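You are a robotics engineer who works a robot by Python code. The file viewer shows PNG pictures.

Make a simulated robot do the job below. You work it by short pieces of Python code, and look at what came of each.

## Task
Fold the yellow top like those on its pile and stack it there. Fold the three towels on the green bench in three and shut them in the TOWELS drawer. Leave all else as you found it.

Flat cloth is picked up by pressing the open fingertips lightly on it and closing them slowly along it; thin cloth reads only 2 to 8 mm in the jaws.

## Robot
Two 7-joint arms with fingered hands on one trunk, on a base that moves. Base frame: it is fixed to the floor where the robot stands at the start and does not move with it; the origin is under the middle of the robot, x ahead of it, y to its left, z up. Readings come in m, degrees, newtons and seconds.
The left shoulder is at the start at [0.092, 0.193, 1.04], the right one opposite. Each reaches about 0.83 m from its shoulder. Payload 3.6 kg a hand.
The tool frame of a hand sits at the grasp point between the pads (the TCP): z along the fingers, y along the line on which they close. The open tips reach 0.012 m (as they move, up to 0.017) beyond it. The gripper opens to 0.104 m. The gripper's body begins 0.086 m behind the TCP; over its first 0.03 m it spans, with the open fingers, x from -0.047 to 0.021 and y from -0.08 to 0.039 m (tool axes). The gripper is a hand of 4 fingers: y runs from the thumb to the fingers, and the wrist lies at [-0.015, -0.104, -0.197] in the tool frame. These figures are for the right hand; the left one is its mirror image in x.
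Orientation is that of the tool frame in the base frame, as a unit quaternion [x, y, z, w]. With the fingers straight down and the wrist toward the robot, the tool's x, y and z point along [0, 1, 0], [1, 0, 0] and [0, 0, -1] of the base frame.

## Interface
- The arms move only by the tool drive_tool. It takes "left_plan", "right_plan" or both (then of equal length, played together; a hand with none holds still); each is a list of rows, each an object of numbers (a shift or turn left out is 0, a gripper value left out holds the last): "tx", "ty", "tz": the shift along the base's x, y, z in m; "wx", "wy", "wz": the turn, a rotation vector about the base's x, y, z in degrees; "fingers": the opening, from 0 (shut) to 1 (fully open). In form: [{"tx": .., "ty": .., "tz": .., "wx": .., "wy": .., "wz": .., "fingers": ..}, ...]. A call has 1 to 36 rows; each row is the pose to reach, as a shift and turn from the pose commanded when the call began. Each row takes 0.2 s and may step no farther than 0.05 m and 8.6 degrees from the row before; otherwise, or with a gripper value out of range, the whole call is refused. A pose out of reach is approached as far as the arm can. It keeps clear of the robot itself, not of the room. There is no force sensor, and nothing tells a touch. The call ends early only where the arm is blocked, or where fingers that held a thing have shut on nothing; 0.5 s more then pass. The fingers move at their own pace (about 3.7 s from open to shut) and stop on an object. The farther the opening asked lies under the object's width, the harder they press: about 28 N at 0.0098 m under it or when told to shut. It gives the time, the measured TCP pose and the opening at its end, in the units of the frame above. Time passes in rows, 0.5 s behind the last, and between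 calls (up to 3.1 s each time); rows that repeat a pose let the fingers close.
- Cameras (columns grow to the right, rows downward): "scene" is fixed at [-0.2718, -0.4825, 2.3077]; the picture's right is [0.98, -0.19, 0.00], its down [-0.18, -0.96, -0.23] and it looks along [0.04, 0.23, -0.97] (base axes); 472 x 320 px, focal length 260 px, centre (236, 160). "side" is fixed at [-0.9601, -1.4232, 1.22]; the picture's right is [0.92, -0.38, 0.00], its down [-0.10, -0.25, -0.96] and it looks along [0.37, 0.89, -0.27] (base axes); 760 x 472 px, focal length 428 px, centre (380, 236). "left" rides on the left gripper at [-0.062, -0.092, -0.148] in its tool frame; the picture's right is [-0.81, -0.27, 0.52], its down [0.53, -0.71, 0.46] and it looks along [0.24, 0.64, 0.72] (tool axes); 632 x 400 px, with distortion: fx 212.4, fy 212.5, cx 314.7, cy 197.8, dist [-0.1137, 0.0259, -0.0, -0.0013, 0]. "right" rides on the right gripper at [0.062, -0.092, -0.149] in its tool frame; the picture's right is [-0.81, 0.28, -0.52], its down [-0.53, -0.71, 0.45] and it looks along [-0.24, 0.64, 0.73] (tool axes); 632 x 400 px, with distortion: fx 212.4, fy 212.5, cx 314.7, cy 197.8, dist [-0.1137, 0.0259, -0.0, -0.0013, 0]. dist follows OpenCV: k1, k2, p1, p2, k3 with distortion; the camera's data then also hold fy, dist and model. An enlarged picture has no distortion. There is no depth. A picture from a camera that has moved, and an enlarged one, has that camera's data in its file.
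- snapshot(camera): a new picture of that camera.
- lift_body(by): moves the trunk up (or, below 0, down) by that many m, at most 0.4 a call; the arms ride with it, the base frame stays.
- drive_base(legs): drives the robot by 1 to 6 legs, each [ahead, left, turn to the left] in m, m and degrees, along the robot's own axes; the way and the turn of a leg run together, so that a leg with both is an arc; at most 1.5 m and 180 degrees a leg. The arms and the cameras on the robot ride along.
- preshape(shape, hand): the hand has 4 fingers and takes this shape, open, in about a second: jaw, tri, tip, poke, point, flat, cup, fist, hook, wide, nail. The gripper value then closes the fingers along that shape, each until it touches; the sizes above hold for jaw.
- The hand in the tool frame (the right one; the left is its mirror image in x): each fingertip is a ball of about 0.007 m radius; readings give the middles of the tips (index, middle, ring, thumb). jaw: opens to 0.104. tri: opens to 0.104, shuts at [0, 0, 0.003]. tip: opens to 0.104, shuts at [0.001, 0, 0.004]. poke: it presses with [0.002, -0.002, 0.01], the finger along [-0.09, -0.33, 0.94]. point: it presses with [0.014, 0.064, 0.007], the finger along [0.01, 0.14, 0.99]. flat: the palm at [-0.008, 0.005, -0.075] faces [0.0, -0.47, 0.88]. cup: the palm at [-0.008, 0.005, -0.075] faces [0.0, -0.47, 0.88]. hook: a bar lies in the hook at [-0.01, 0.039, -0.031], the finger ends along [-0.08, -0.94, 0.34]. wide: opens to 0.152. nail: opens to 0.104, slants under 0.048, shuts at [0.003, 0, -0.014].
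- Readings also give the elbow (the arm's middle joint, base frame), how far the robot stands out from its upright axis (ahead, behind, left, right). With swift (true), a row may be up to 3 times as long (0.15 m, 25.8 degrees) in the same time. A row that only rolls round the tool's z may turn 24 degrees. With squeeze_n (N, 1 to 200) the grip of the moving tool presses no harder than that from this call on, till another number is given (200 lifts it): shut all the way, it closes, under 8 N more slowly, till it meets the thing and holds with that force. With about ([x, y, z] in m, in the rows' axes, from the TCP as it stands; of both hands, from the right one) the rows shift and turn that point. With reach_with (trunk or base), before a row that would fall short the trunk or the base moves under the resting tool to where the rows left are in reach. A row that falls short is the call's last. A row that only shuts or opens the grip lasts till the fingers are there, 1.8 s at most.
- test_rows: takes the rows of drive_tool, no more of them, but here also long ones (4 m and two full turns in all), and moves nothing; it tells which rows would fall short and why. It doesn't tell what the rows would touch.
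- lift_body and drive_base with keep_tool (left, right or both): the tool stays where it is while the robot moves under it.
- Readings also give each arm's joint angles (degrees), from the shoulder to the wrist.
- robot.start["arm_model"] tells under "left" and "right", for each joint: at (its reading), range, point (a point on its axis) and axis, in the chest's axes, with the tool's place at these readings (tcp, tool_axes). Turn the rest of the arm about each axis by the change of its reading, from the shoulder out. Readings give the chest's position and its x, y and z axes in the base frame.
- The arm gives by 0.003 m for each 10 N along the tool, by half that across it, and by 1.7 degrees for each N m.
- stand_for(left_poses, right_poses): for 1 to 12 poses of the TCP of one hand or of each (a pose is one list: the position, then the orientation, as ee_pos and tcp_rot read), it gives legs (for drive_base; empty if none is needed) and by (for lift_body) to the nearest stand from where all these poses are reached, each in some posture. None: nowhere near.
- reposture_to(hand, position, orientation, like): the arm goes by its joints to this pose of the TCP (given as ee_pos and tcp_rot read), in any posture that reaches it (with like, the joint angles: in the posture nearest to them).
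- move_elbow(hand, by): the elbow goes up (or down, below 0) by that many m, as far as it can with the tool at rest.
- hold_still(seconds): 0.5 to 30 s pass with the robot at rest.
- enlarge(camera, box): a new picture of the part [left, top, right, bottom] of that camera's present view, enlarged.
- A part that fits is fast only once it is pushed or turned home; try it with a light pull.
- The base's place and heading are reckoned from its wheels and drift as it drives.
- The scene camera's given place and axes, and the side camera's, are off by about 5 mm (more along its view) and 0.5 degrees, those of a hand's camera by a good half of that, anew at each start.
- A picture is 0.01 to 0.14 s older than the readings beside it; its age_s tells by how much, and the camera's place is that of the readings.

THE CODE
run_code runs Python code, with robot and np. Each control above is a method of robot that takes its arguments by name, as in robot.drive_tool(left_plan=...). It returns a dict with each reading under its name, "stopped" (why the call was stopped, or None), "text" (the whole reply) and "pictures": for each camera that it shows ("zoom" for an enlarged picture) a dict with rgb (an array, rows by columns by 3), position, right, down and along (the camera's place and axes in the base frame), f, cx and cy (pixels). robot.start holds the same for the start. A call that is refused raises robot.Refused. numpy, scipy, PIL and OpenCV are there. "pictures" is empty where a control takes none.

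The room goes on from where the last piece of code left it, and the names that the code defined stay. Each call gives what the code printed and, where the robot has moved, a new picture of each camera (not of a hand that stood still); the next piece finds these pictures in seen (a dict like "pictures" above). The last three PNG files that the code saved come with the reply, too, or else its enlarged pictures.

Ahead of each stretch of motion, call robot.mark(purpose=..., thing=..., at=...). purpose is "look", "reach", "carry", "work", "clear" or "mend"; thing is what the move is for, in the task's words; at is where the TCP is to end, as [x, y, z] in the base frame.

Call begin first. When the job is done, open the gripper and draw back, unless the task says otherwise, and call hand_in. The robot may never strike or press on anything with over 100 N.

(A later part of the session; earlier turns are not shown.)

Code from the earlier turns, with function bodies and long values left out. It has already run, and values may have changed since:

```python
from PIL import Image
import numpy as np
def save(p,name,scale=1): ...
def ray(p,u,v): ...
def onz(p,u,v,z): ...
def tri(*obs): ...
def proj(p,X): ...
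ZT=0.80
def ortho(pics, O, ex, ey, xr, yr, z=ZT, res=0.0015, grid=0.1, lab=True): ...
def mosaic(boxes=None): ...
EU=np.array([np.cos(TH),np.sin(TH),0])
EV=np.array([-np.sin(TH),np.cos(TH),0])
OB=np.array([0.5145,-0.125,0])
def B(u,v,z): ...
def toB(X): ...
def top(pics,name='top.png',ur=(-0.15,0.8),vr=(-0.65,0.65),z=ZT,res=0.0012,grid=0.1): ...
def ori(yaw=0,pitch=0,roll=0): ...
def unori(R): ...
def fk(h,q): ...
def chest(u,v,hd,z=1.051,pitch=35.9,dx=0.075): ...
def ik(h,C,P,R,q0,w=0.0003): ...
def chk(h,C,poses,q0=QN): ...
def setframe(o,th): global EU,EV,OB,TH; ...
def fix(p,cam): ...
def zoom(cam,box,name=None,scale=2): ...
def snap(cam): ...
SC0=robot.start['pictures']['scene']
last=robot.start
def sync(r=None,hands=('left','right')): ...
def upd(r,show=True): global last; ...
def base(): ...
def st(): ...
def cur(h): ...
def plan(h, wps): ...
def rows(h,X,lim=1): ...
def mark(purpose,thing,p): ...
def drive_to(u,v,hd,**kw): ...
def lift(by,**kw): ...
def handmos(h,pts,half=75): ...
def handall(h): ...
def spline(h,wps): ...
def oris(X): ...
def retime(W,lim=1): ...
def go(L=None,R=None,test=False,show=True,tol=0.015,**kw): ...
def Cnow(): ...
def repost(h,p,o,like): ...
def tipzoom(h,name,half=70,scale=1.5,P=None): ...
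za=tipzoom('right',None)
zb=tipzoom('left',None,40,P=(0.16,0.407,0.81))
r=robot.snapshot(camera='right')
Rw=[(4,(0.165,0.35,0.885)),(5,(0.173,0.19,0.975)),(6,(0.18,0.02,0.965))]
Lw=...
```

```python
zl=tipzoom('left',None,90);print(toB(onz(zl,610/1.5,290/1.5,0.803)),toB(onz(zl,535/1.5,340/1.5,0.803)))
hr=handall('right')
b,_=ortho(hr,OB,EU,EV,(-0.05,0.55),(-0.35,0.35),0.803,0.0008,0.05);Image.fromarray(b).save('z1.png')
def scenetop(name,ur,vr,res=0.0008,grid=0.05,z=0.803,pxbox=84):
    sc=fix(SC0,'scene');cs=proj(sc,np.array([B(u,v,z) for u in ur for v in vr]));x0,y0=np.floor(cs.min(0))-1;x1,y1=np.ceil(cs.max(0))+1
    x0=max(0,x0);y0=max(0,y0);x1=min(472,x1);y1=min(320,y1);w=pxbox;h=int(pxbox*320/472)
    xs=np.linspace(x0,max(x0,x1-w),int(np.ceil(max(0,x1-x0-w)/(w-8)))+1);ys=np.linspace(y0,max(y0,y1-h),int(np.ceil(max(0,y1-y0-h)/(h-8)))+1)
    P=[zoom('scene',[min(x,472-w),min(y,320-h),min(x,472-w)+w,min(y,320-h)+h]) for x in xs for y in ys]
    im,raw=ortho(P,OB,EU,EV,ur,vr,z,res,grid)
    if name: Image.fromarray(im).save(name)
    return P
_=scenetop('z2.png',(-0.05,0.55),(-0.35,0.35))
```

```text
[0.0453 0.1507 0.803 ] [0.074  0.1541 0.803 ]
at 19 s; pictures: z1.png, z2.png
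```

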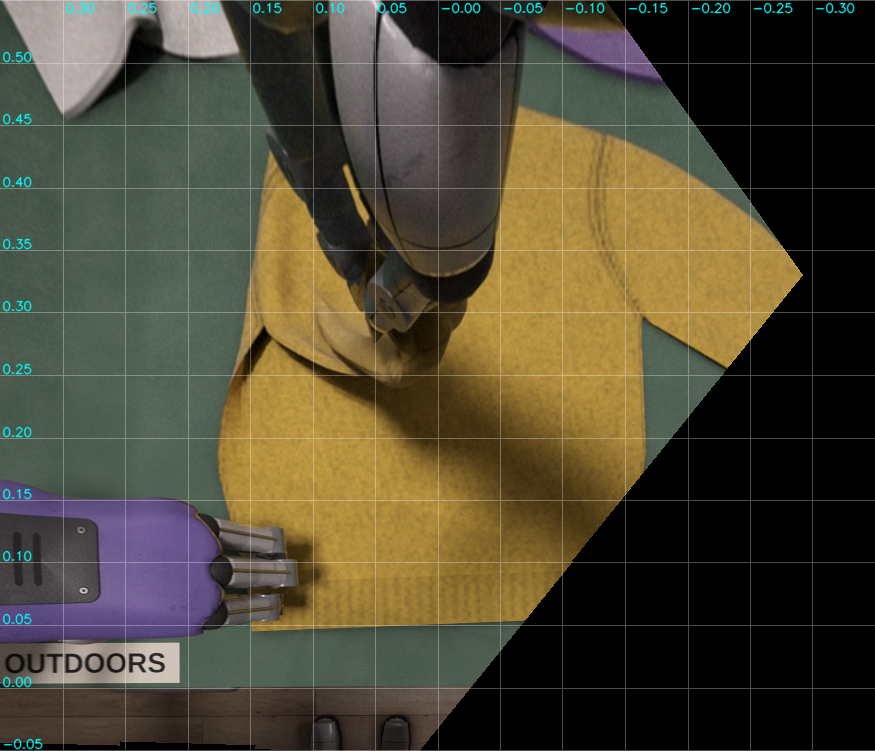

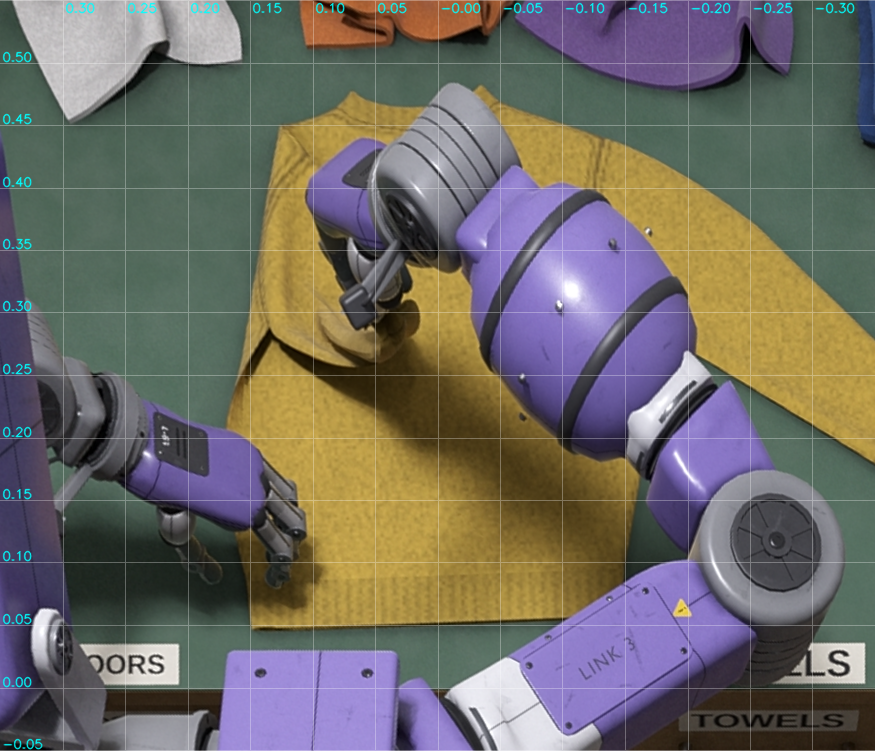

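```python
mark('reach','yellow top',(0.07,0.13,0.811))
go(L=[(3,(0.068,0.141,0.812),(-88,6,0)),(6,(0.068,0.128,0.8105),(-88,3,0),0.0),(1,)])
print(last['left_fingertips'])
_=tipzoom('left','z1.png',60);_=tipzoom('right','z2.png',45,P=(0.07,0.13,0.82))
```

```text
t 21.8 stopped None base [-0.355  0.201  0.03 ] chest [-0.296  0.199  1.164] pitch 29.2 out [0.59, 0.26, 0.34, 0.52]
  left [0.0691 0.1275 0.8122] [-87.8   3.2   0. ] gap 0.007 dev mm [ 1.1 -0.5  1.7] q [ 67  19 -53 104  62 -74 -28] el [-0.08  0.47  0.93]
  right [0.1802 0.0203 0.9651] [40.2  0.   0.3] gap 0.0032 dev mm [0.2 0.3 0.1] q [102  59 -66 109  80 -64   8] el [-0.1  -0.25  1.11]
[[-0.0105, 0.0118, 0.0047], [0.0111, 0.0055, 0.0005], [0.0274, 0.0069, -0.0001], [-0.0041, -0.0002, -0.002]]
at 24 s; pictures: scene, left, side, z1.png, z2.png
```

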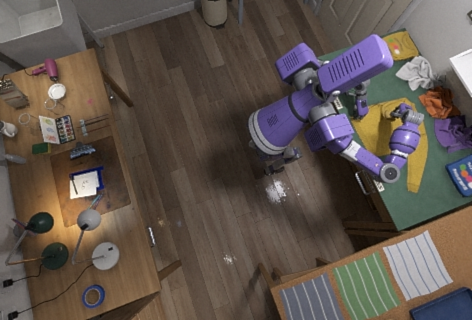

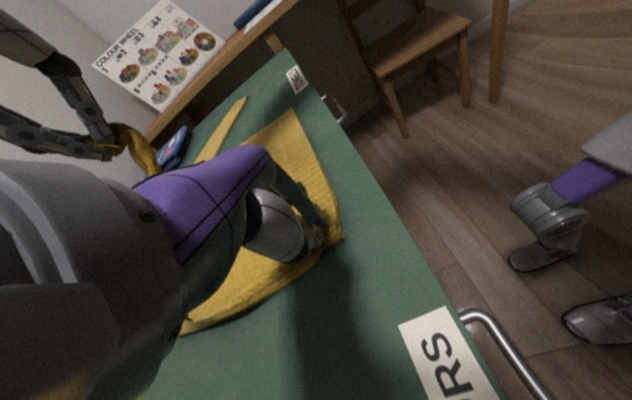

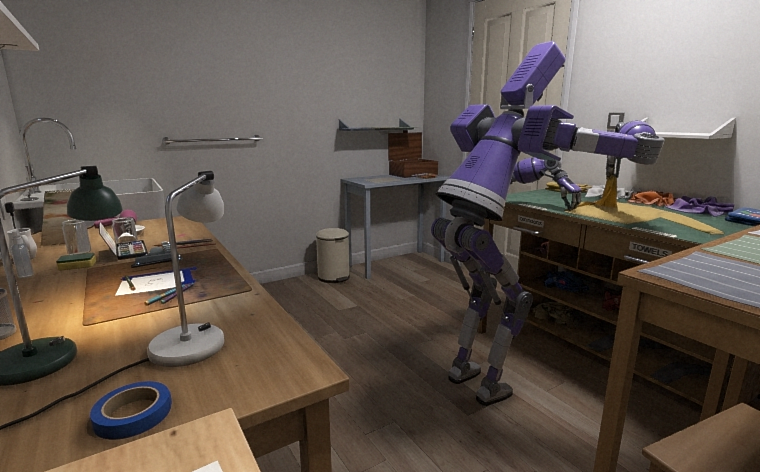

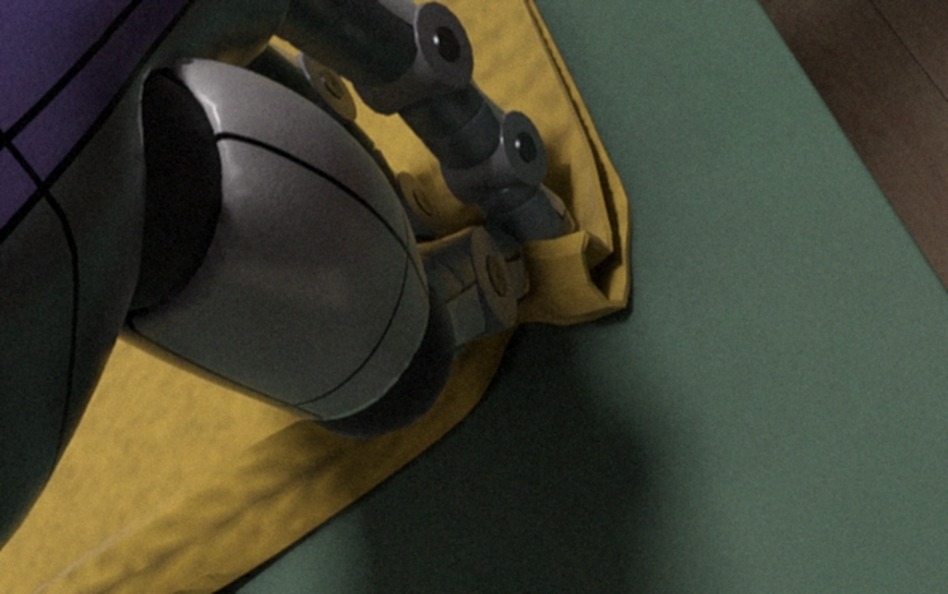

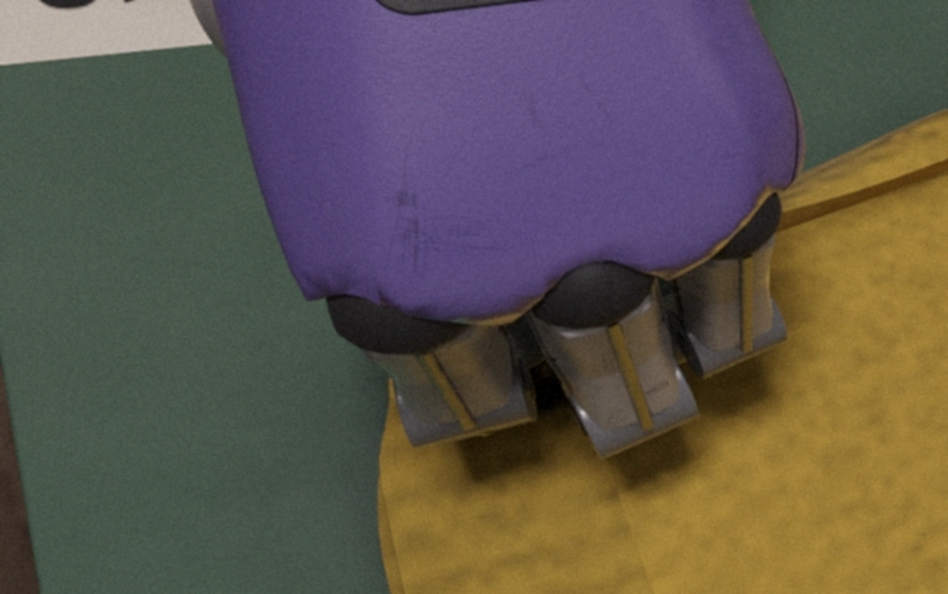

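```python
Rw=[(4,(0.183,-0.06,0.935)),(5,(0.185,-0.125,0.865))]
Lw=[(2,(0.068,0.118,0.835),(-88,-4,0)),(3,(0.069,0.085,0.845),(-88,-18,0)),(4,(0.07,0.05,0.825),(-88,-30,0))]
go(Lw,Rw,test=True)
mark('work','yellow top',(0.185,-0.125,0.865))
go(Lw,Rw)
_=tipzoom('left','z1.png',80);_=zoom('side',[530,160,680,250],'z3.png',1.3)
_=scenetop('z2.png',(-0.05,0.55),(-0.35,0.35))
```

```text
9 rows: every row is in reach
left fingertips at the last pose, as now bent (base frame): [[0.571, -0.072, 0.815], [0.588, -0.066, 0.82], [0.602, -0.061, 0.823], [0.576, -0.068, 0.824]]
right fingertips at the last pose, as now bent (base frame): [[0.723, -0.202, 0.86], [0.726, -0.223, 0.864], [0.74, -0.232, 0.865], [0.715, -0.211, 0.867]]
t 25.9 stopped None base [-0.355  0.201  0.03 ] chest [-0.296  0.199  1.164] pitch 29.2 out [0.59, 0.26, 0.26, 0.54]
  left [0.0709 0.05   0.8247] [-88.  -29.9   0.2] gap 0.0005 dev mm [ 0.9  0.  -0.3] q [ 90  -9 -74  74  57 -93 -12] el [-0.01  0.31  1.01]
  right [ 0.1856 -0.1246  0.865 ] [40.2  0.   0.3] gap 0.0024 dev mm [0.6 0.4 0. ] q [ 89  70 -68  93  95 -50 -26] el [-0.16 -0.28  1.1 ]
at 27 s; pictures: scene, right, left, side, z1.png, z3.png, z2.png
```

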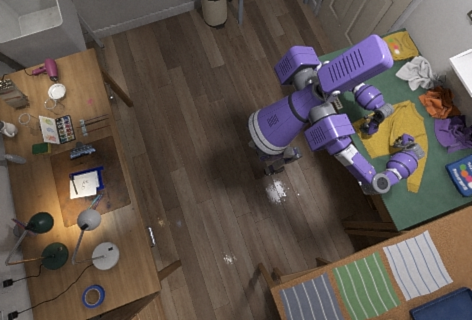

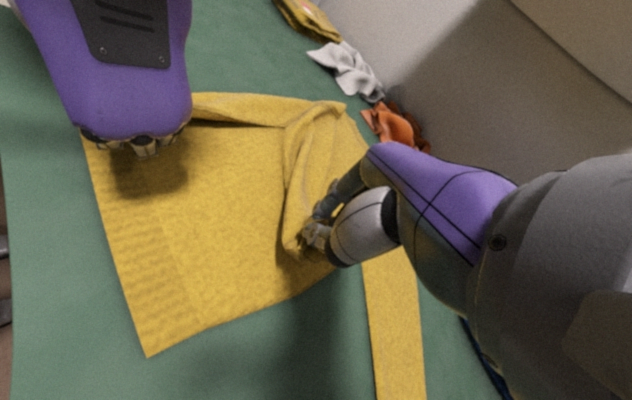

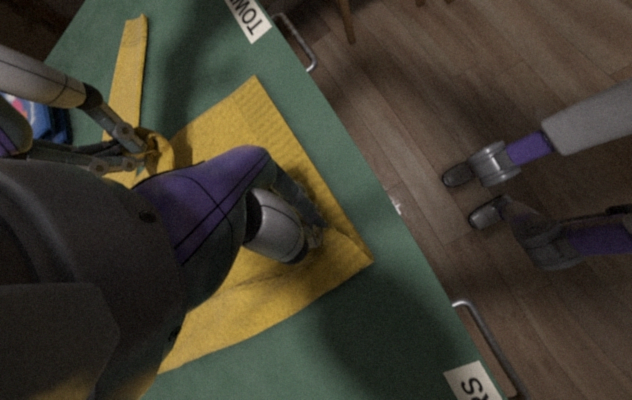

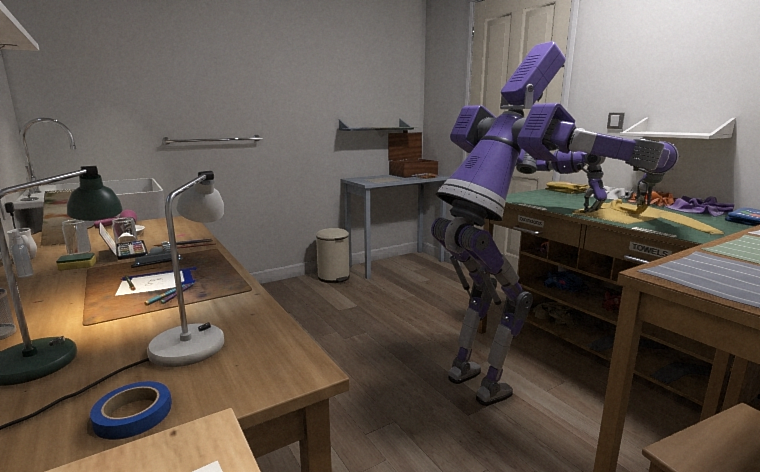

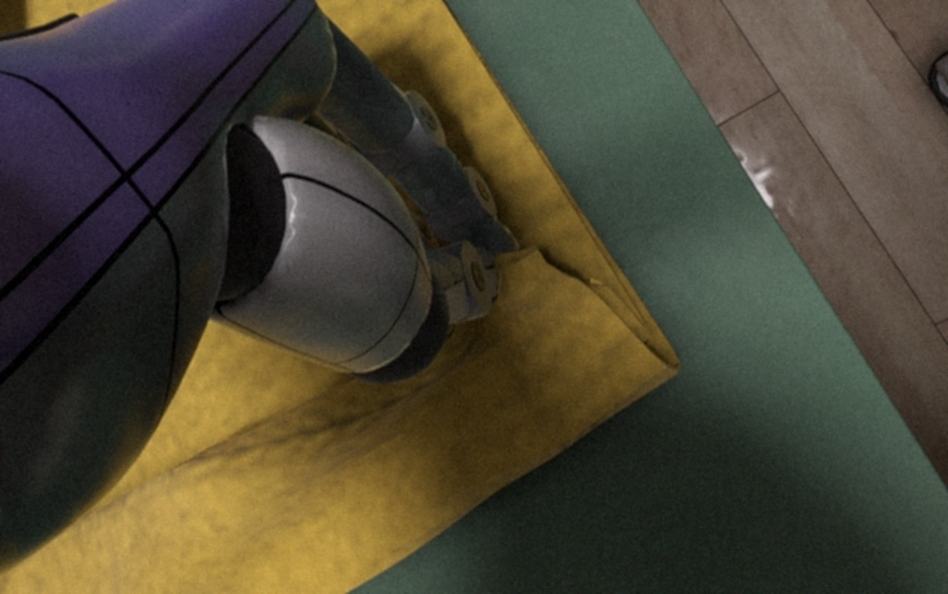

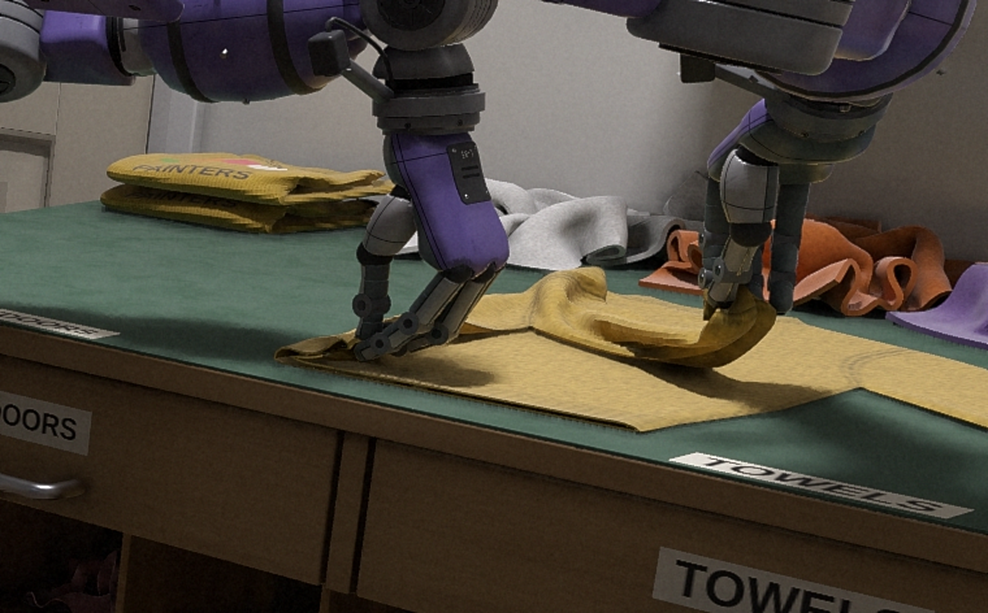

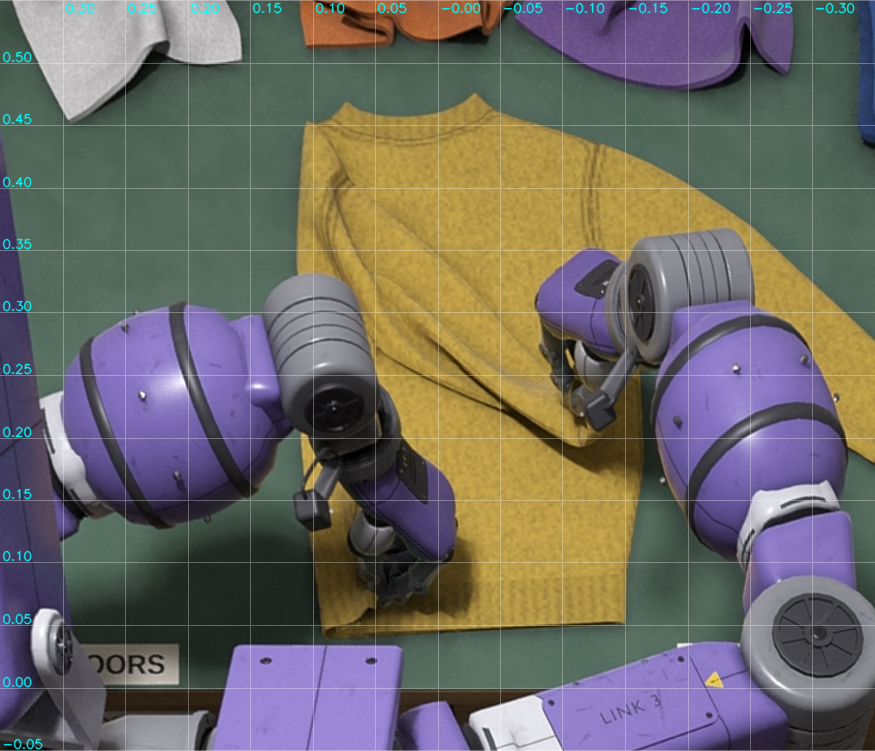

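```python
mark('clear','yellow top',(0.07,0.22,0.94))
Lw=[(4,(0.07,0.04,0.829),(-88,-26,0),0.024),(3,(0.068,0.03,0.87),(-86,-18,0),0.03),(4,(0.07,0.12,0.93),(-70,-4,0)),(5,(0.10,0.26,0.95),(-45,0,0))]
Rw=[(3,(0.188,-0.137,0.862)),(6,(0.188,-0.137,0.862)),(4,(0.16,-0.065,0.885),(52,0,0)),(5,(0.118,0.02,0.845),(68,0,0)),(2,(0.113,0.027,0.828),(70,0,0))]
go(Lw,Rw,test=True)
go(Lw,Rw)
_=tipzoom('left','z1.png',80,P=(0.2,0.05,0.81));_=zoom('side',[530,160,680,250],'z3.png',1.3)
_=scenetop('z2.png',(-0.05,0.55),(-0.35,0.35))
```

```text
20 rows: every row is in reach
left fingertips at the last pose, as now bent (base frame): [[0.575, 0.137, 0.945], [0.581, 0.155, 0.947], [0.587, 0.169, 0.95], [0.573, 0.146, 0.951]]
right fingertips at the last pose, as now bent (base frame): [[0.618, -0.063, 0.823], [0.631, -0.08, 0.827], [0.648, -0.081, 0.828], [0.616, -0.075, 0.83]]
t 31.1 stopped None base [-0.355  0.201  0.03 ] chest [-0.296  0.199  1.164] pitch 29.2 out [0.52, 0.26, 0.48, 0.53]
  left [0.1008 0.26   0.9501] [-45.  -0.   0.] gap 0.0297 dev mm [ 0.8 -0.   0.1] q [ 93  47 -61 127  63 -75  29] el [-0.06  0.6   1.07]
  right [0.1134 0.0274 0.8283] [70.   0.2  0.1] gap 0.0019 dev mm [0.4 0.4 0.3] q [ 85  62 -71 108  92 -51 -34] el [-0.13 -0.26  1.07]
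at 34 s; pictures: scene, right, left, side, z1.png, z3.png, z2.png
```

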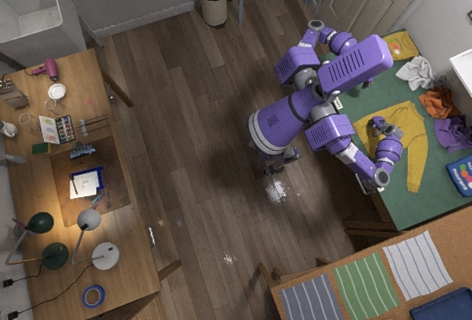

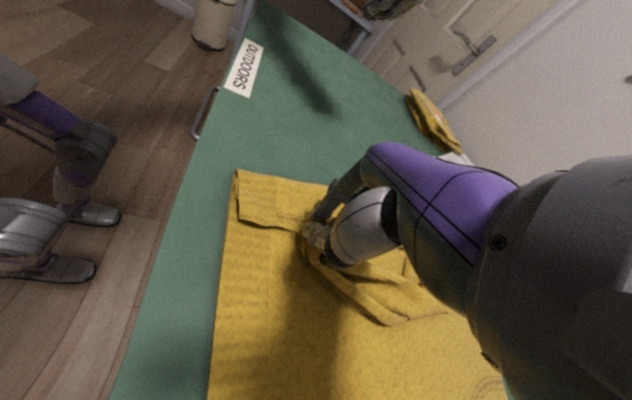

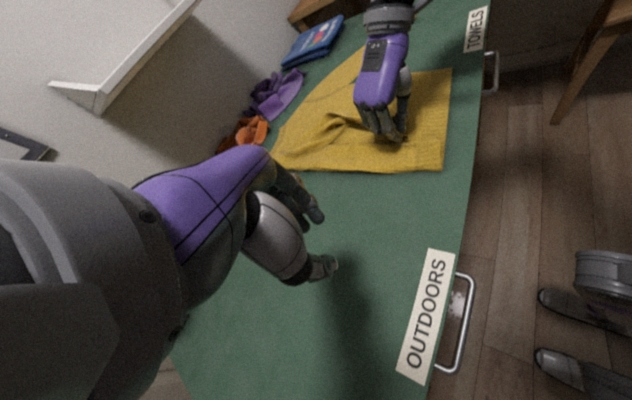

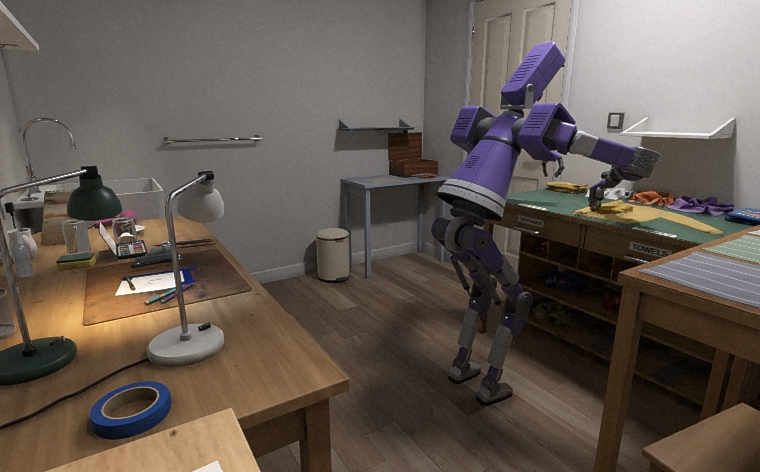

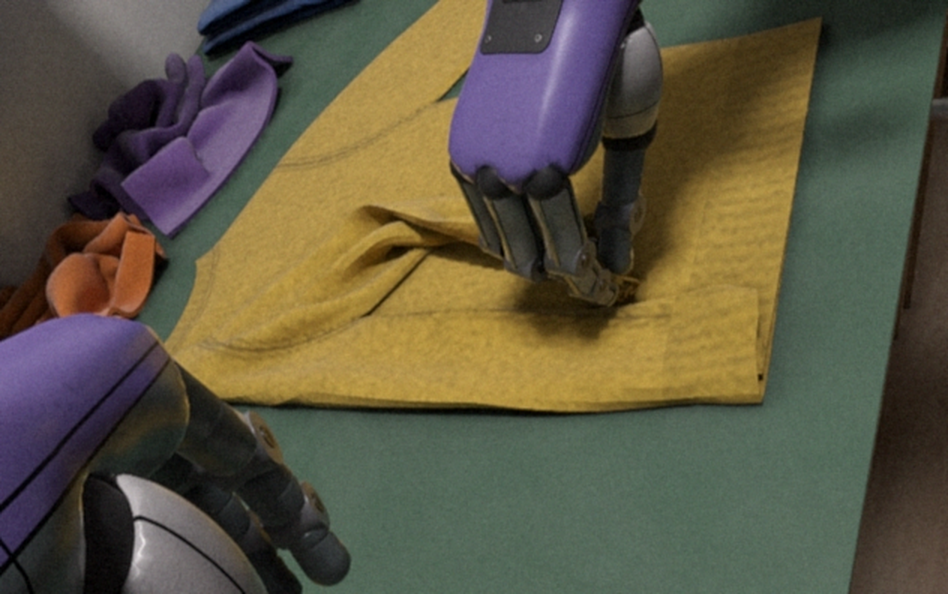

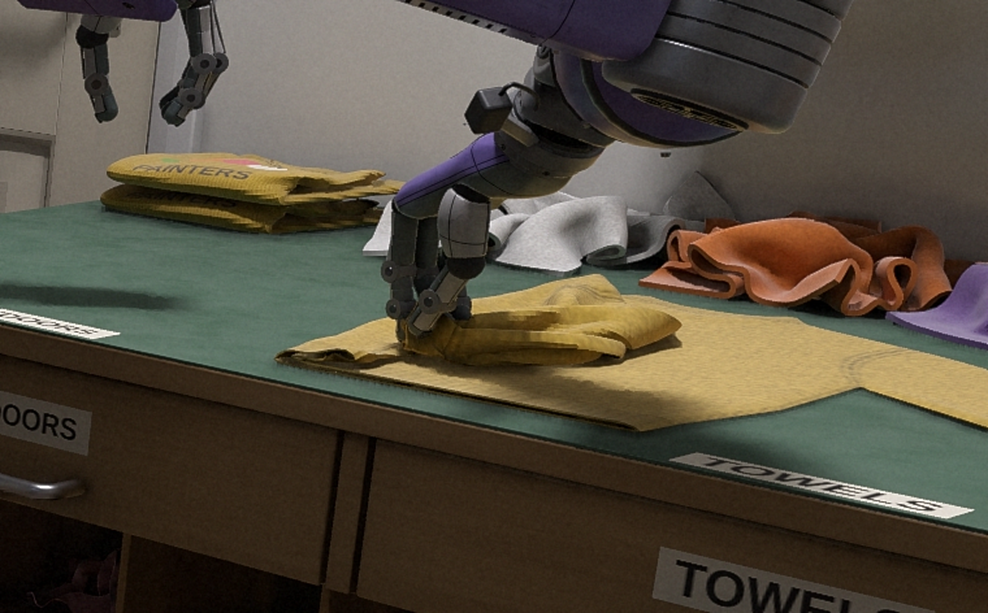

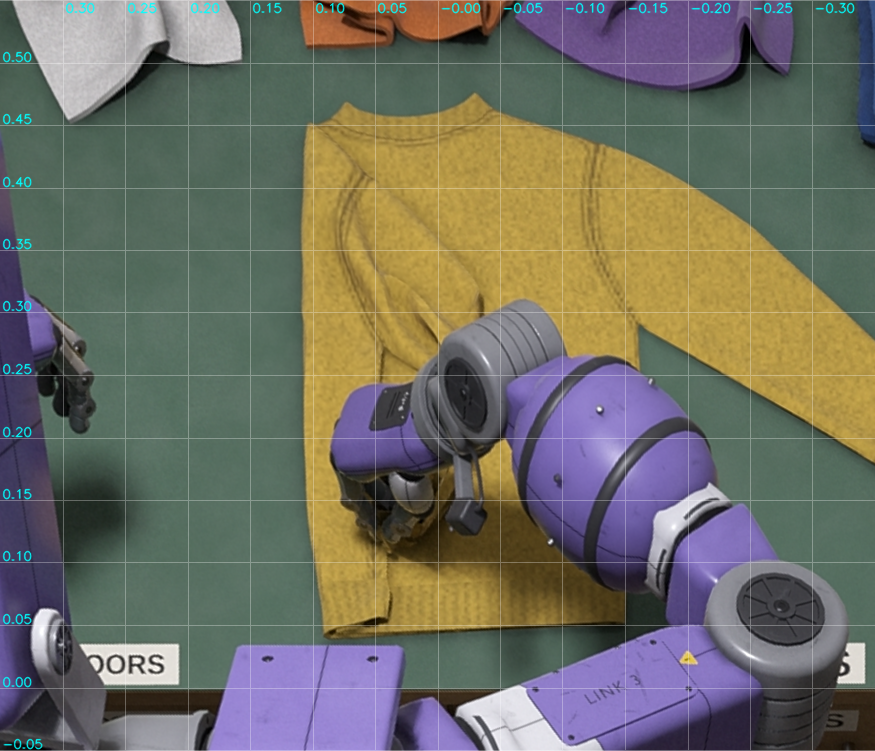

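```python
mark('clear','yellow top',(0.10,-0.14,0.97))
Rw=[(4,(0.111,0.027,0.826),None,0.03),(3,(0.108,0.022,0.87),(68,0,0),0.034),(6,(0.10,-0.14,0.97),(45,0,0),0.034)]
Lw=[(6,(0.10,0.26,0.95),None,0.05),(7,(0.17,0.12,0.93),(-39,0,0),0.07)]
go(Lw,Rw)
sc=snap('scene');sd=snap('side')
print('cork corner',toB(tri((sc,270,289),(sd,619,273))[0]))
zc=zoom('scene',[240,215,400,320],'z1.png')
_=scenetop('z2.png',(-0.05,0.55),(-0.5,0.2))
```

```text
t 37.7 stopped None base [-0.355  0.201  0.03 ] chest [-0.296  0.199  1.164] pitch 29.2 out [0.6, 0.26, 0.33, 0.56]
  left [0.1706 0.12   0.9297] [-39.2   0.1  -0.1] gap 0.0691 dev mm [ 0.6 -0.  -0.3] q [ 97  18 -68 102  49 -78  36] el [0.01 0.46 1.05]
  right [ 0.0998 -0.1398  0.9695] [45.4 -0.1 -0. ] gap 0.0335 dev mm [-0.2  0.2 -0.5] q [ 90  88 -58 110 106 -60 -28] el [-0.24 -0.3   1.15]
cork corner [-0.7879 -0.5767  0.897 ]
at 38 s; pictures: scene, right, left, side, z1.png, z2.png
```

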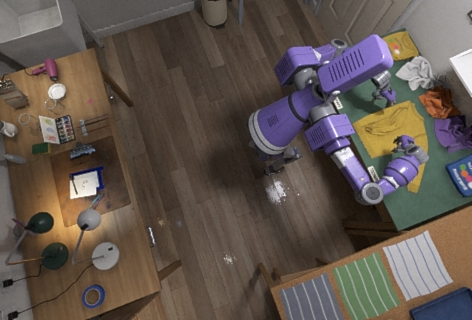

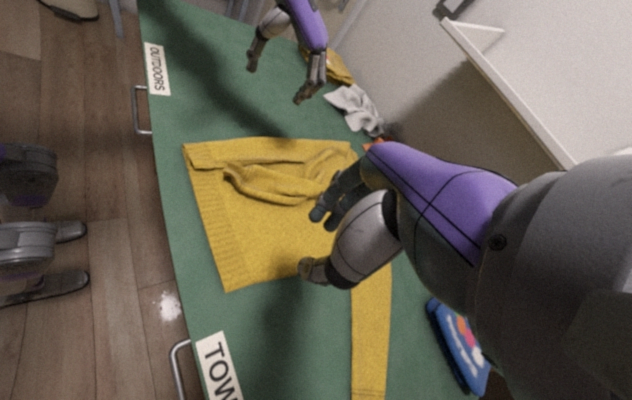

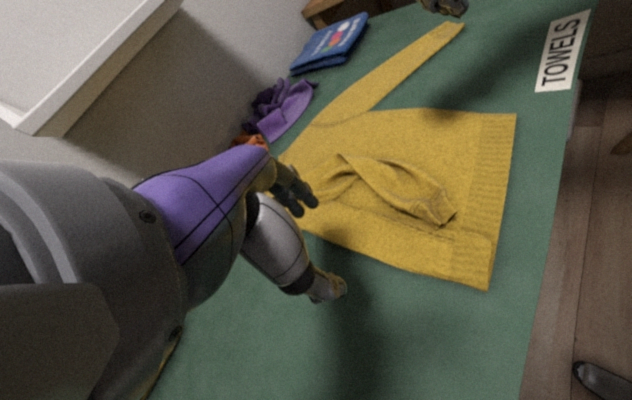

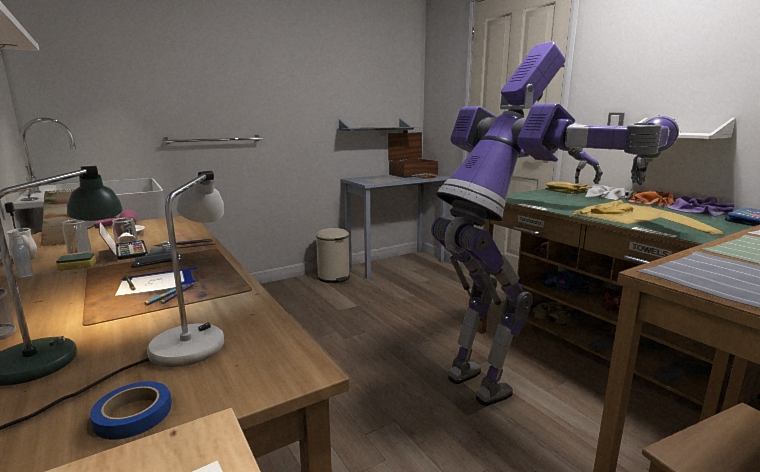

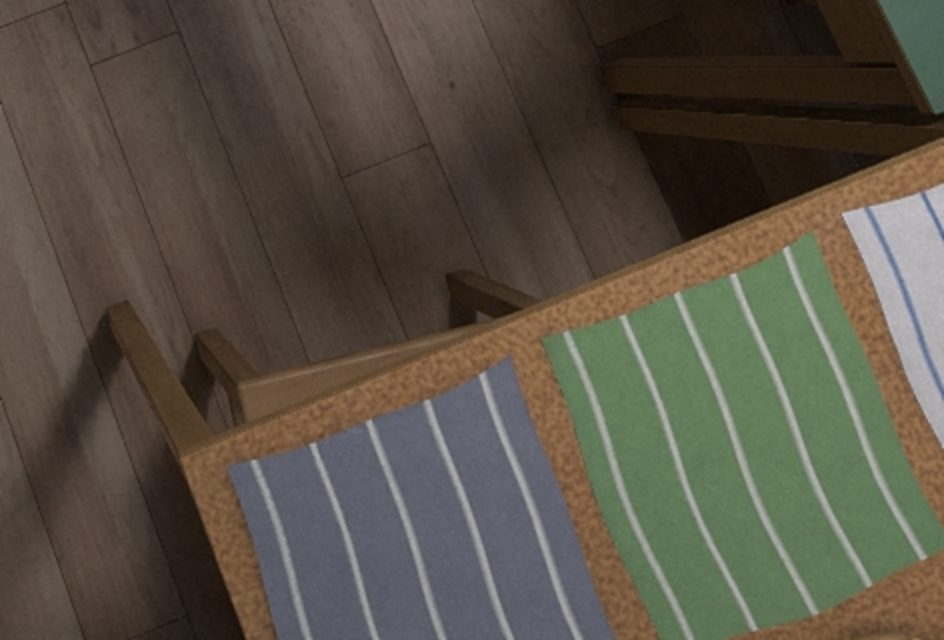

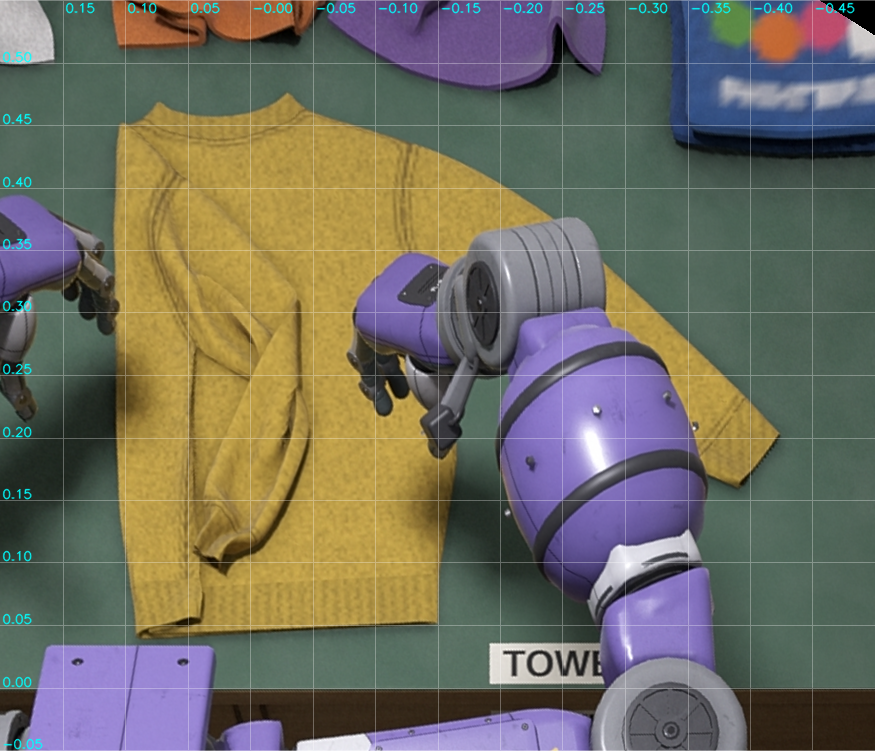

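```python
mark('reach','yellow top',(0.193,-0.391,0.811))
drive_to(-0.34,-0.19,0)
hl=handall('left');hr=handall('right')
a,_=ortho(hl,OB,EU,EV,(-0.05,0.55),(-0.6,0.2),ZT+0.002,0.001,0.05)
b,_=ortho(hr,OB,EU,EV,(-0.05,0.55),(-0.6,0.2),ZT+0.002,0.001,0.05)
Image.fromarray(a).save('z1.png');Image.fromarray(b).save('z2.png')
```

```text
t 41.6 stopped None base [-0.338 -0.192 -0.17 ] chest [-0.284 -0.191  1.164] pitch 29.2 out [0.6, 0.26, 0.33, 0.56]
  left [ 0.1824 -0.2709  0.9296] [-39.3   0.1  -0.1] gap 0.0691 dev mm [0. 0. 0.] q [ 97  18 -68 102  49 -78  36] el [0.02 0.07 1.05]
  right [ 0.1112 -0.5307  0.9692] [45.3 -0.1  0.1] gap 0.0335 dev mm [0. 0. 0.] q [ 90  88 -58 110 106 -60 -28] el [-0.23 -0.69  1.15]
at 42 s; pictures: scene, right, left, side, z1.png, z2.png
```

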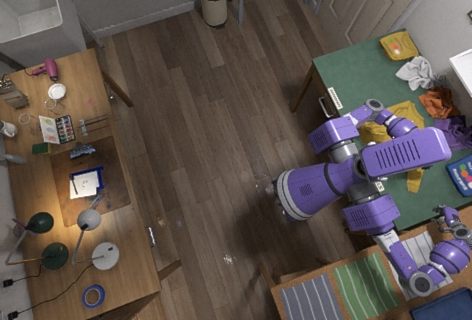

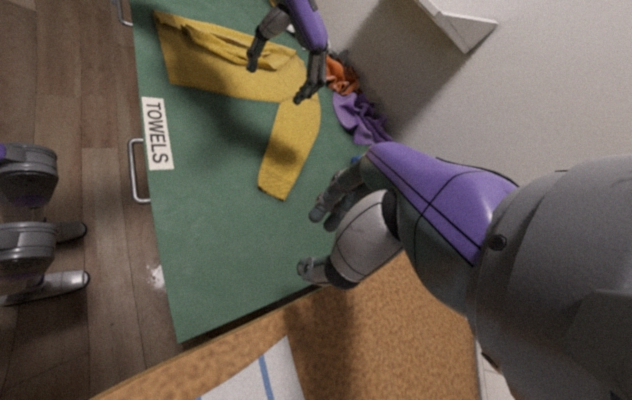

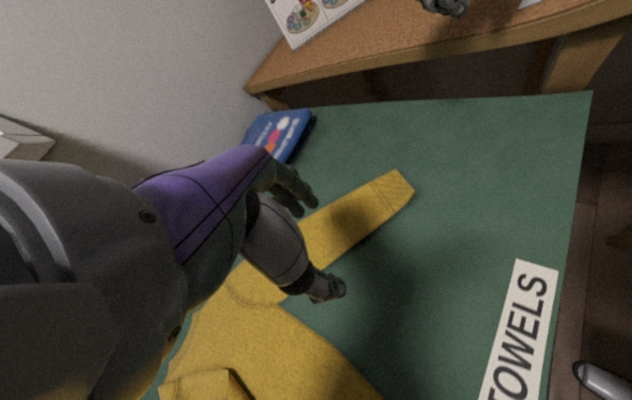

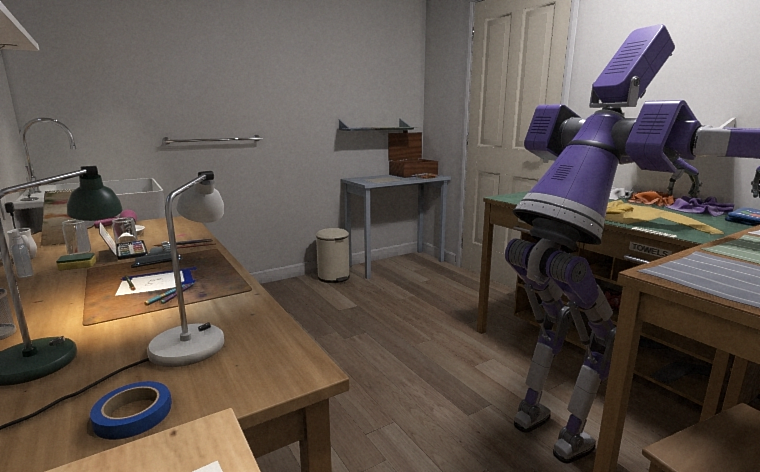

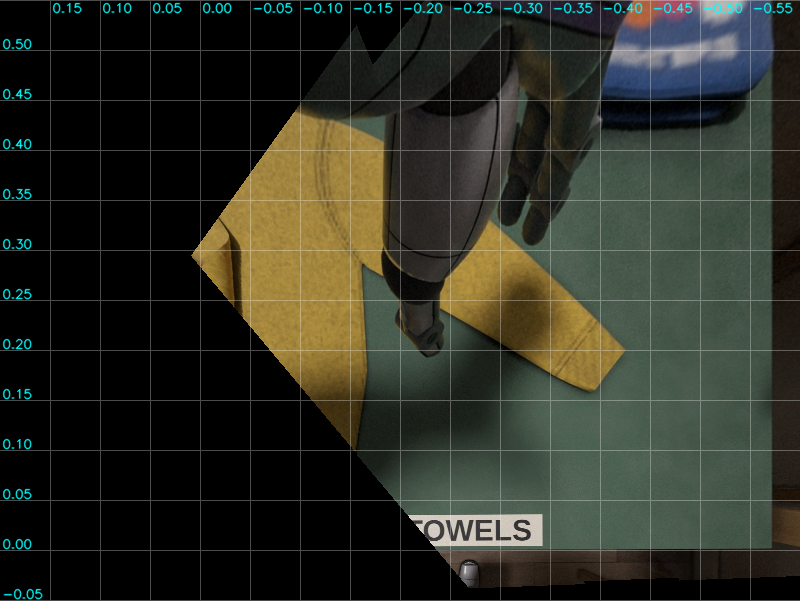

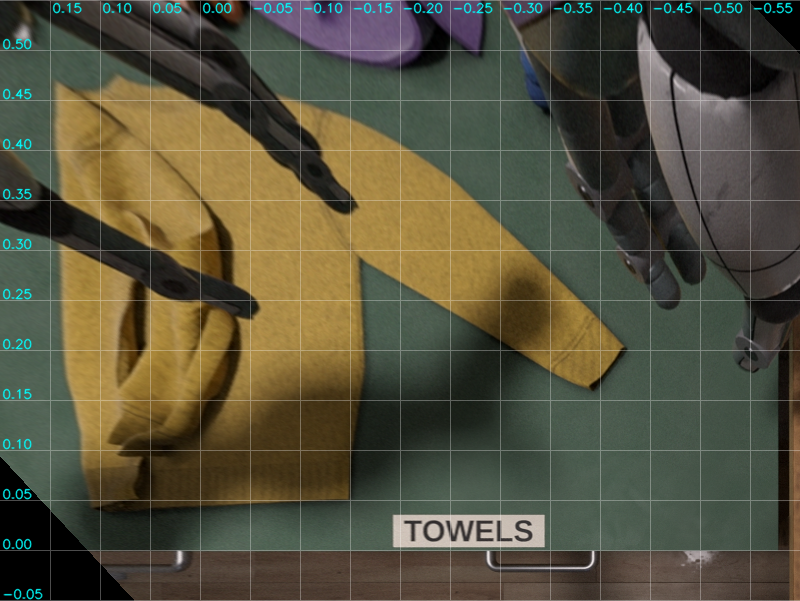

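```python
Lw=[(4,(0.192,-0.375,0.87),(-37,0,0),0.066),(3,(0.193,-0.390,0.822)),(1,(0.193,-0.390,0.8115)),(10,(0.193,-0.390,0.8105),None,0.0),(1,)]
go(Lw,test=True)
go(Lw)
print(last['left_fingertips'])
_=tipzoom('left','z1.png');_=tipzoom('right','z2.png',40,P=(0.193,-0.39,0.81))
```

```text
19 rows: every row is in reach
left fingertips at the last pose, as now bent (base frame): [[0.804, -0.501, 0.807], [0.812, -0.487, 0.807], [0.82, -0.471, 0.811], [0.732, -0.457, 0.808]]
t 46.4 stopped None base [-0.338 -0.192 -0.17 ] chest [-0.284 -0.191  1.165] pitch 29.1 out [0.59, 0.26, 0.26, 0.56]
  left [ 0.193  -0.3896  0.8111] [-37.    0.1  -0.1] gap 0.0065 dev mm [0.  0.4 0.6] q [ 97  -3 -88  72  42 -58  47] el [ 0.02 -0.04  1.04]
  right [ 0.1108 -0.5307  0.9694] [45.3 -0.1 -0. ] gap 0.0335 dev mm [-0.4  0.1  0.2] q [ 90  88 -58 110 106 -60 -28] el [-0.23 -0.69  1.15]
[[-0.015, 0.0074, 0.0033], [0.0109, 0.0104, 0.0032], [0.0268, 0.0064, 0.0009], [-0.0022, -0.0009, -0.001]]
at 47 s; pictures: scene, left, side, z1.png, z2.png
```

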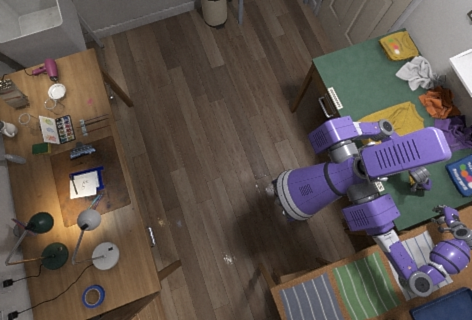

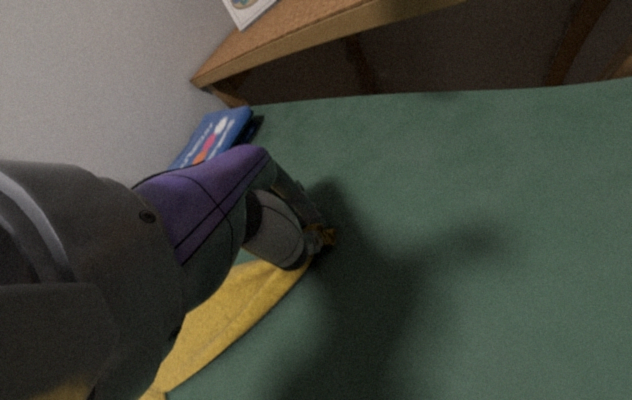

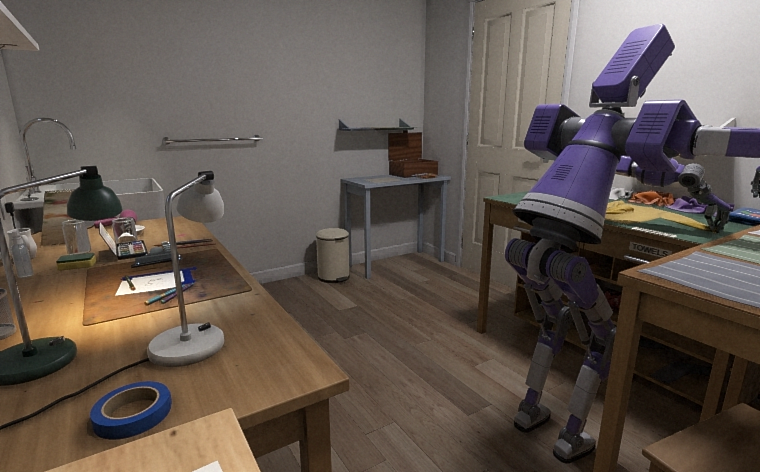

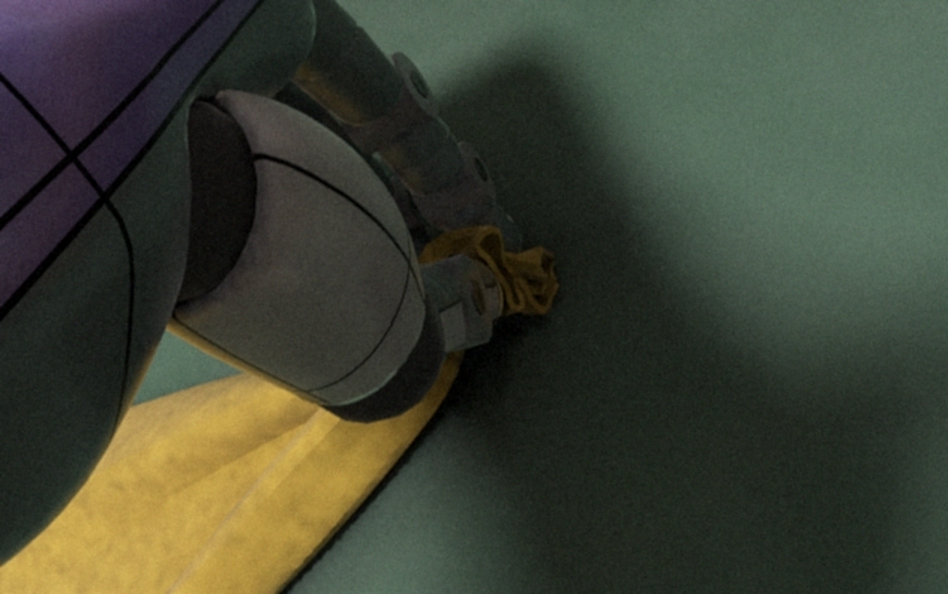

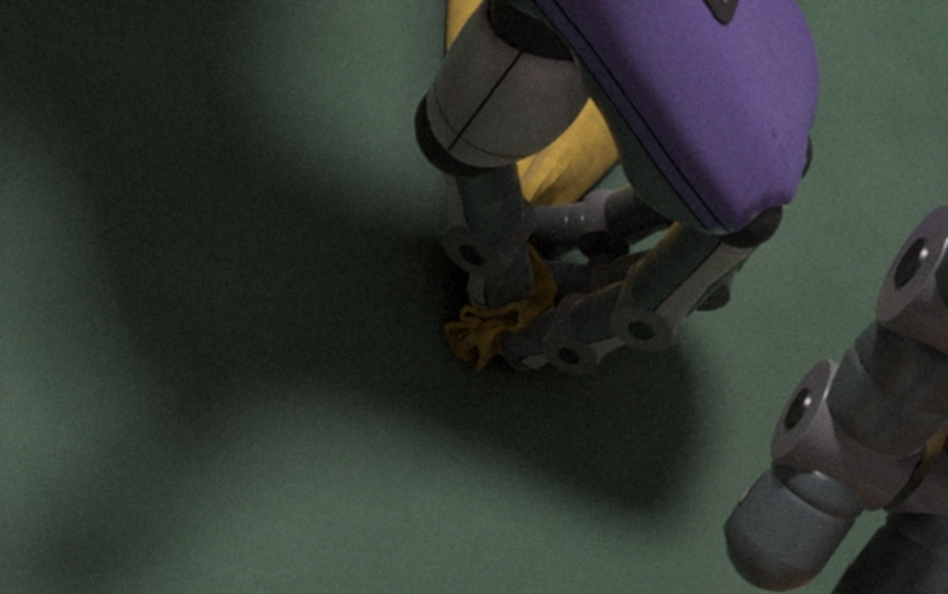

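```python
Lw=[(4,(0.192,-0.335,0.885)),(5,(0.19,-0.18,0.98),(-39,0,0)),(6,(0.187,-0.015,0.975),(-40,0,0))]
Rw=[(4,(0.10,-0.53,0.97),(54,0,0)),(6,(0.08,-0.40,0.955),(78,0,0)),(7,(0.076,-0.17,0.87),(91,0,0),0.034),(2,(0.075,-0.146,0.84),(92,3,0))]
go(Lw,Rw,test=True)
mark('work','yellow top',(0.187,-0.015,0.975))
go(Lw,Rw)
zr=tipzoom('right','z1.png',90)
hl=handall('left')
b,_=ortho(hl,OB,EU,EV,(-0.05,0.55),(-0.35,0.35),0.803,0.0008,0.05);Image.fromarray(b).save('z2.png')
```

```text
19 rows: every row is in reach
left fingertips at the last pose, as now bent (base frame): [[0.708, -0.119, 0.971], [0.717, -0.104, 0.972], [0.72, -0.087, 0.974], [0.702, -0.107, 0.976]]
right fingertips at the last pose, as now bent (base frame): [[0.603, -0.233, 0.838], [0.619, -0.23, 0.838], [0.636, -0.227, 0.842], [0.618, -0.279, 0.837]]
t 51.6 stopped None base [-0.338 -0.192 -0.17 ] chest [-0.284 -0.191  1.163] pitch 29.3 out [0.58, 0.26, 0.52, 0.4]
  left [ 0.1871 -0.0152  0.9751] [-39.7   0.    0.3] gap 0.0043 dev mm [ 0.1 -0.2  0.1] q [106  60 -69 111  80 -64  11] el [-0.09  0.26  1.12]
  right [ 0.0757 -0.1464  0.8414] [91.9  2.8 -0. ] gap 0.0335 dev mm [ 0.7 -0.4  1.4] q [ 88  32 -74 108  80 -59 -24] el [-0.02 -0.52  1.01]
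at 52 s; pictures: scene, right, left, side, z1.png, z2.png
```

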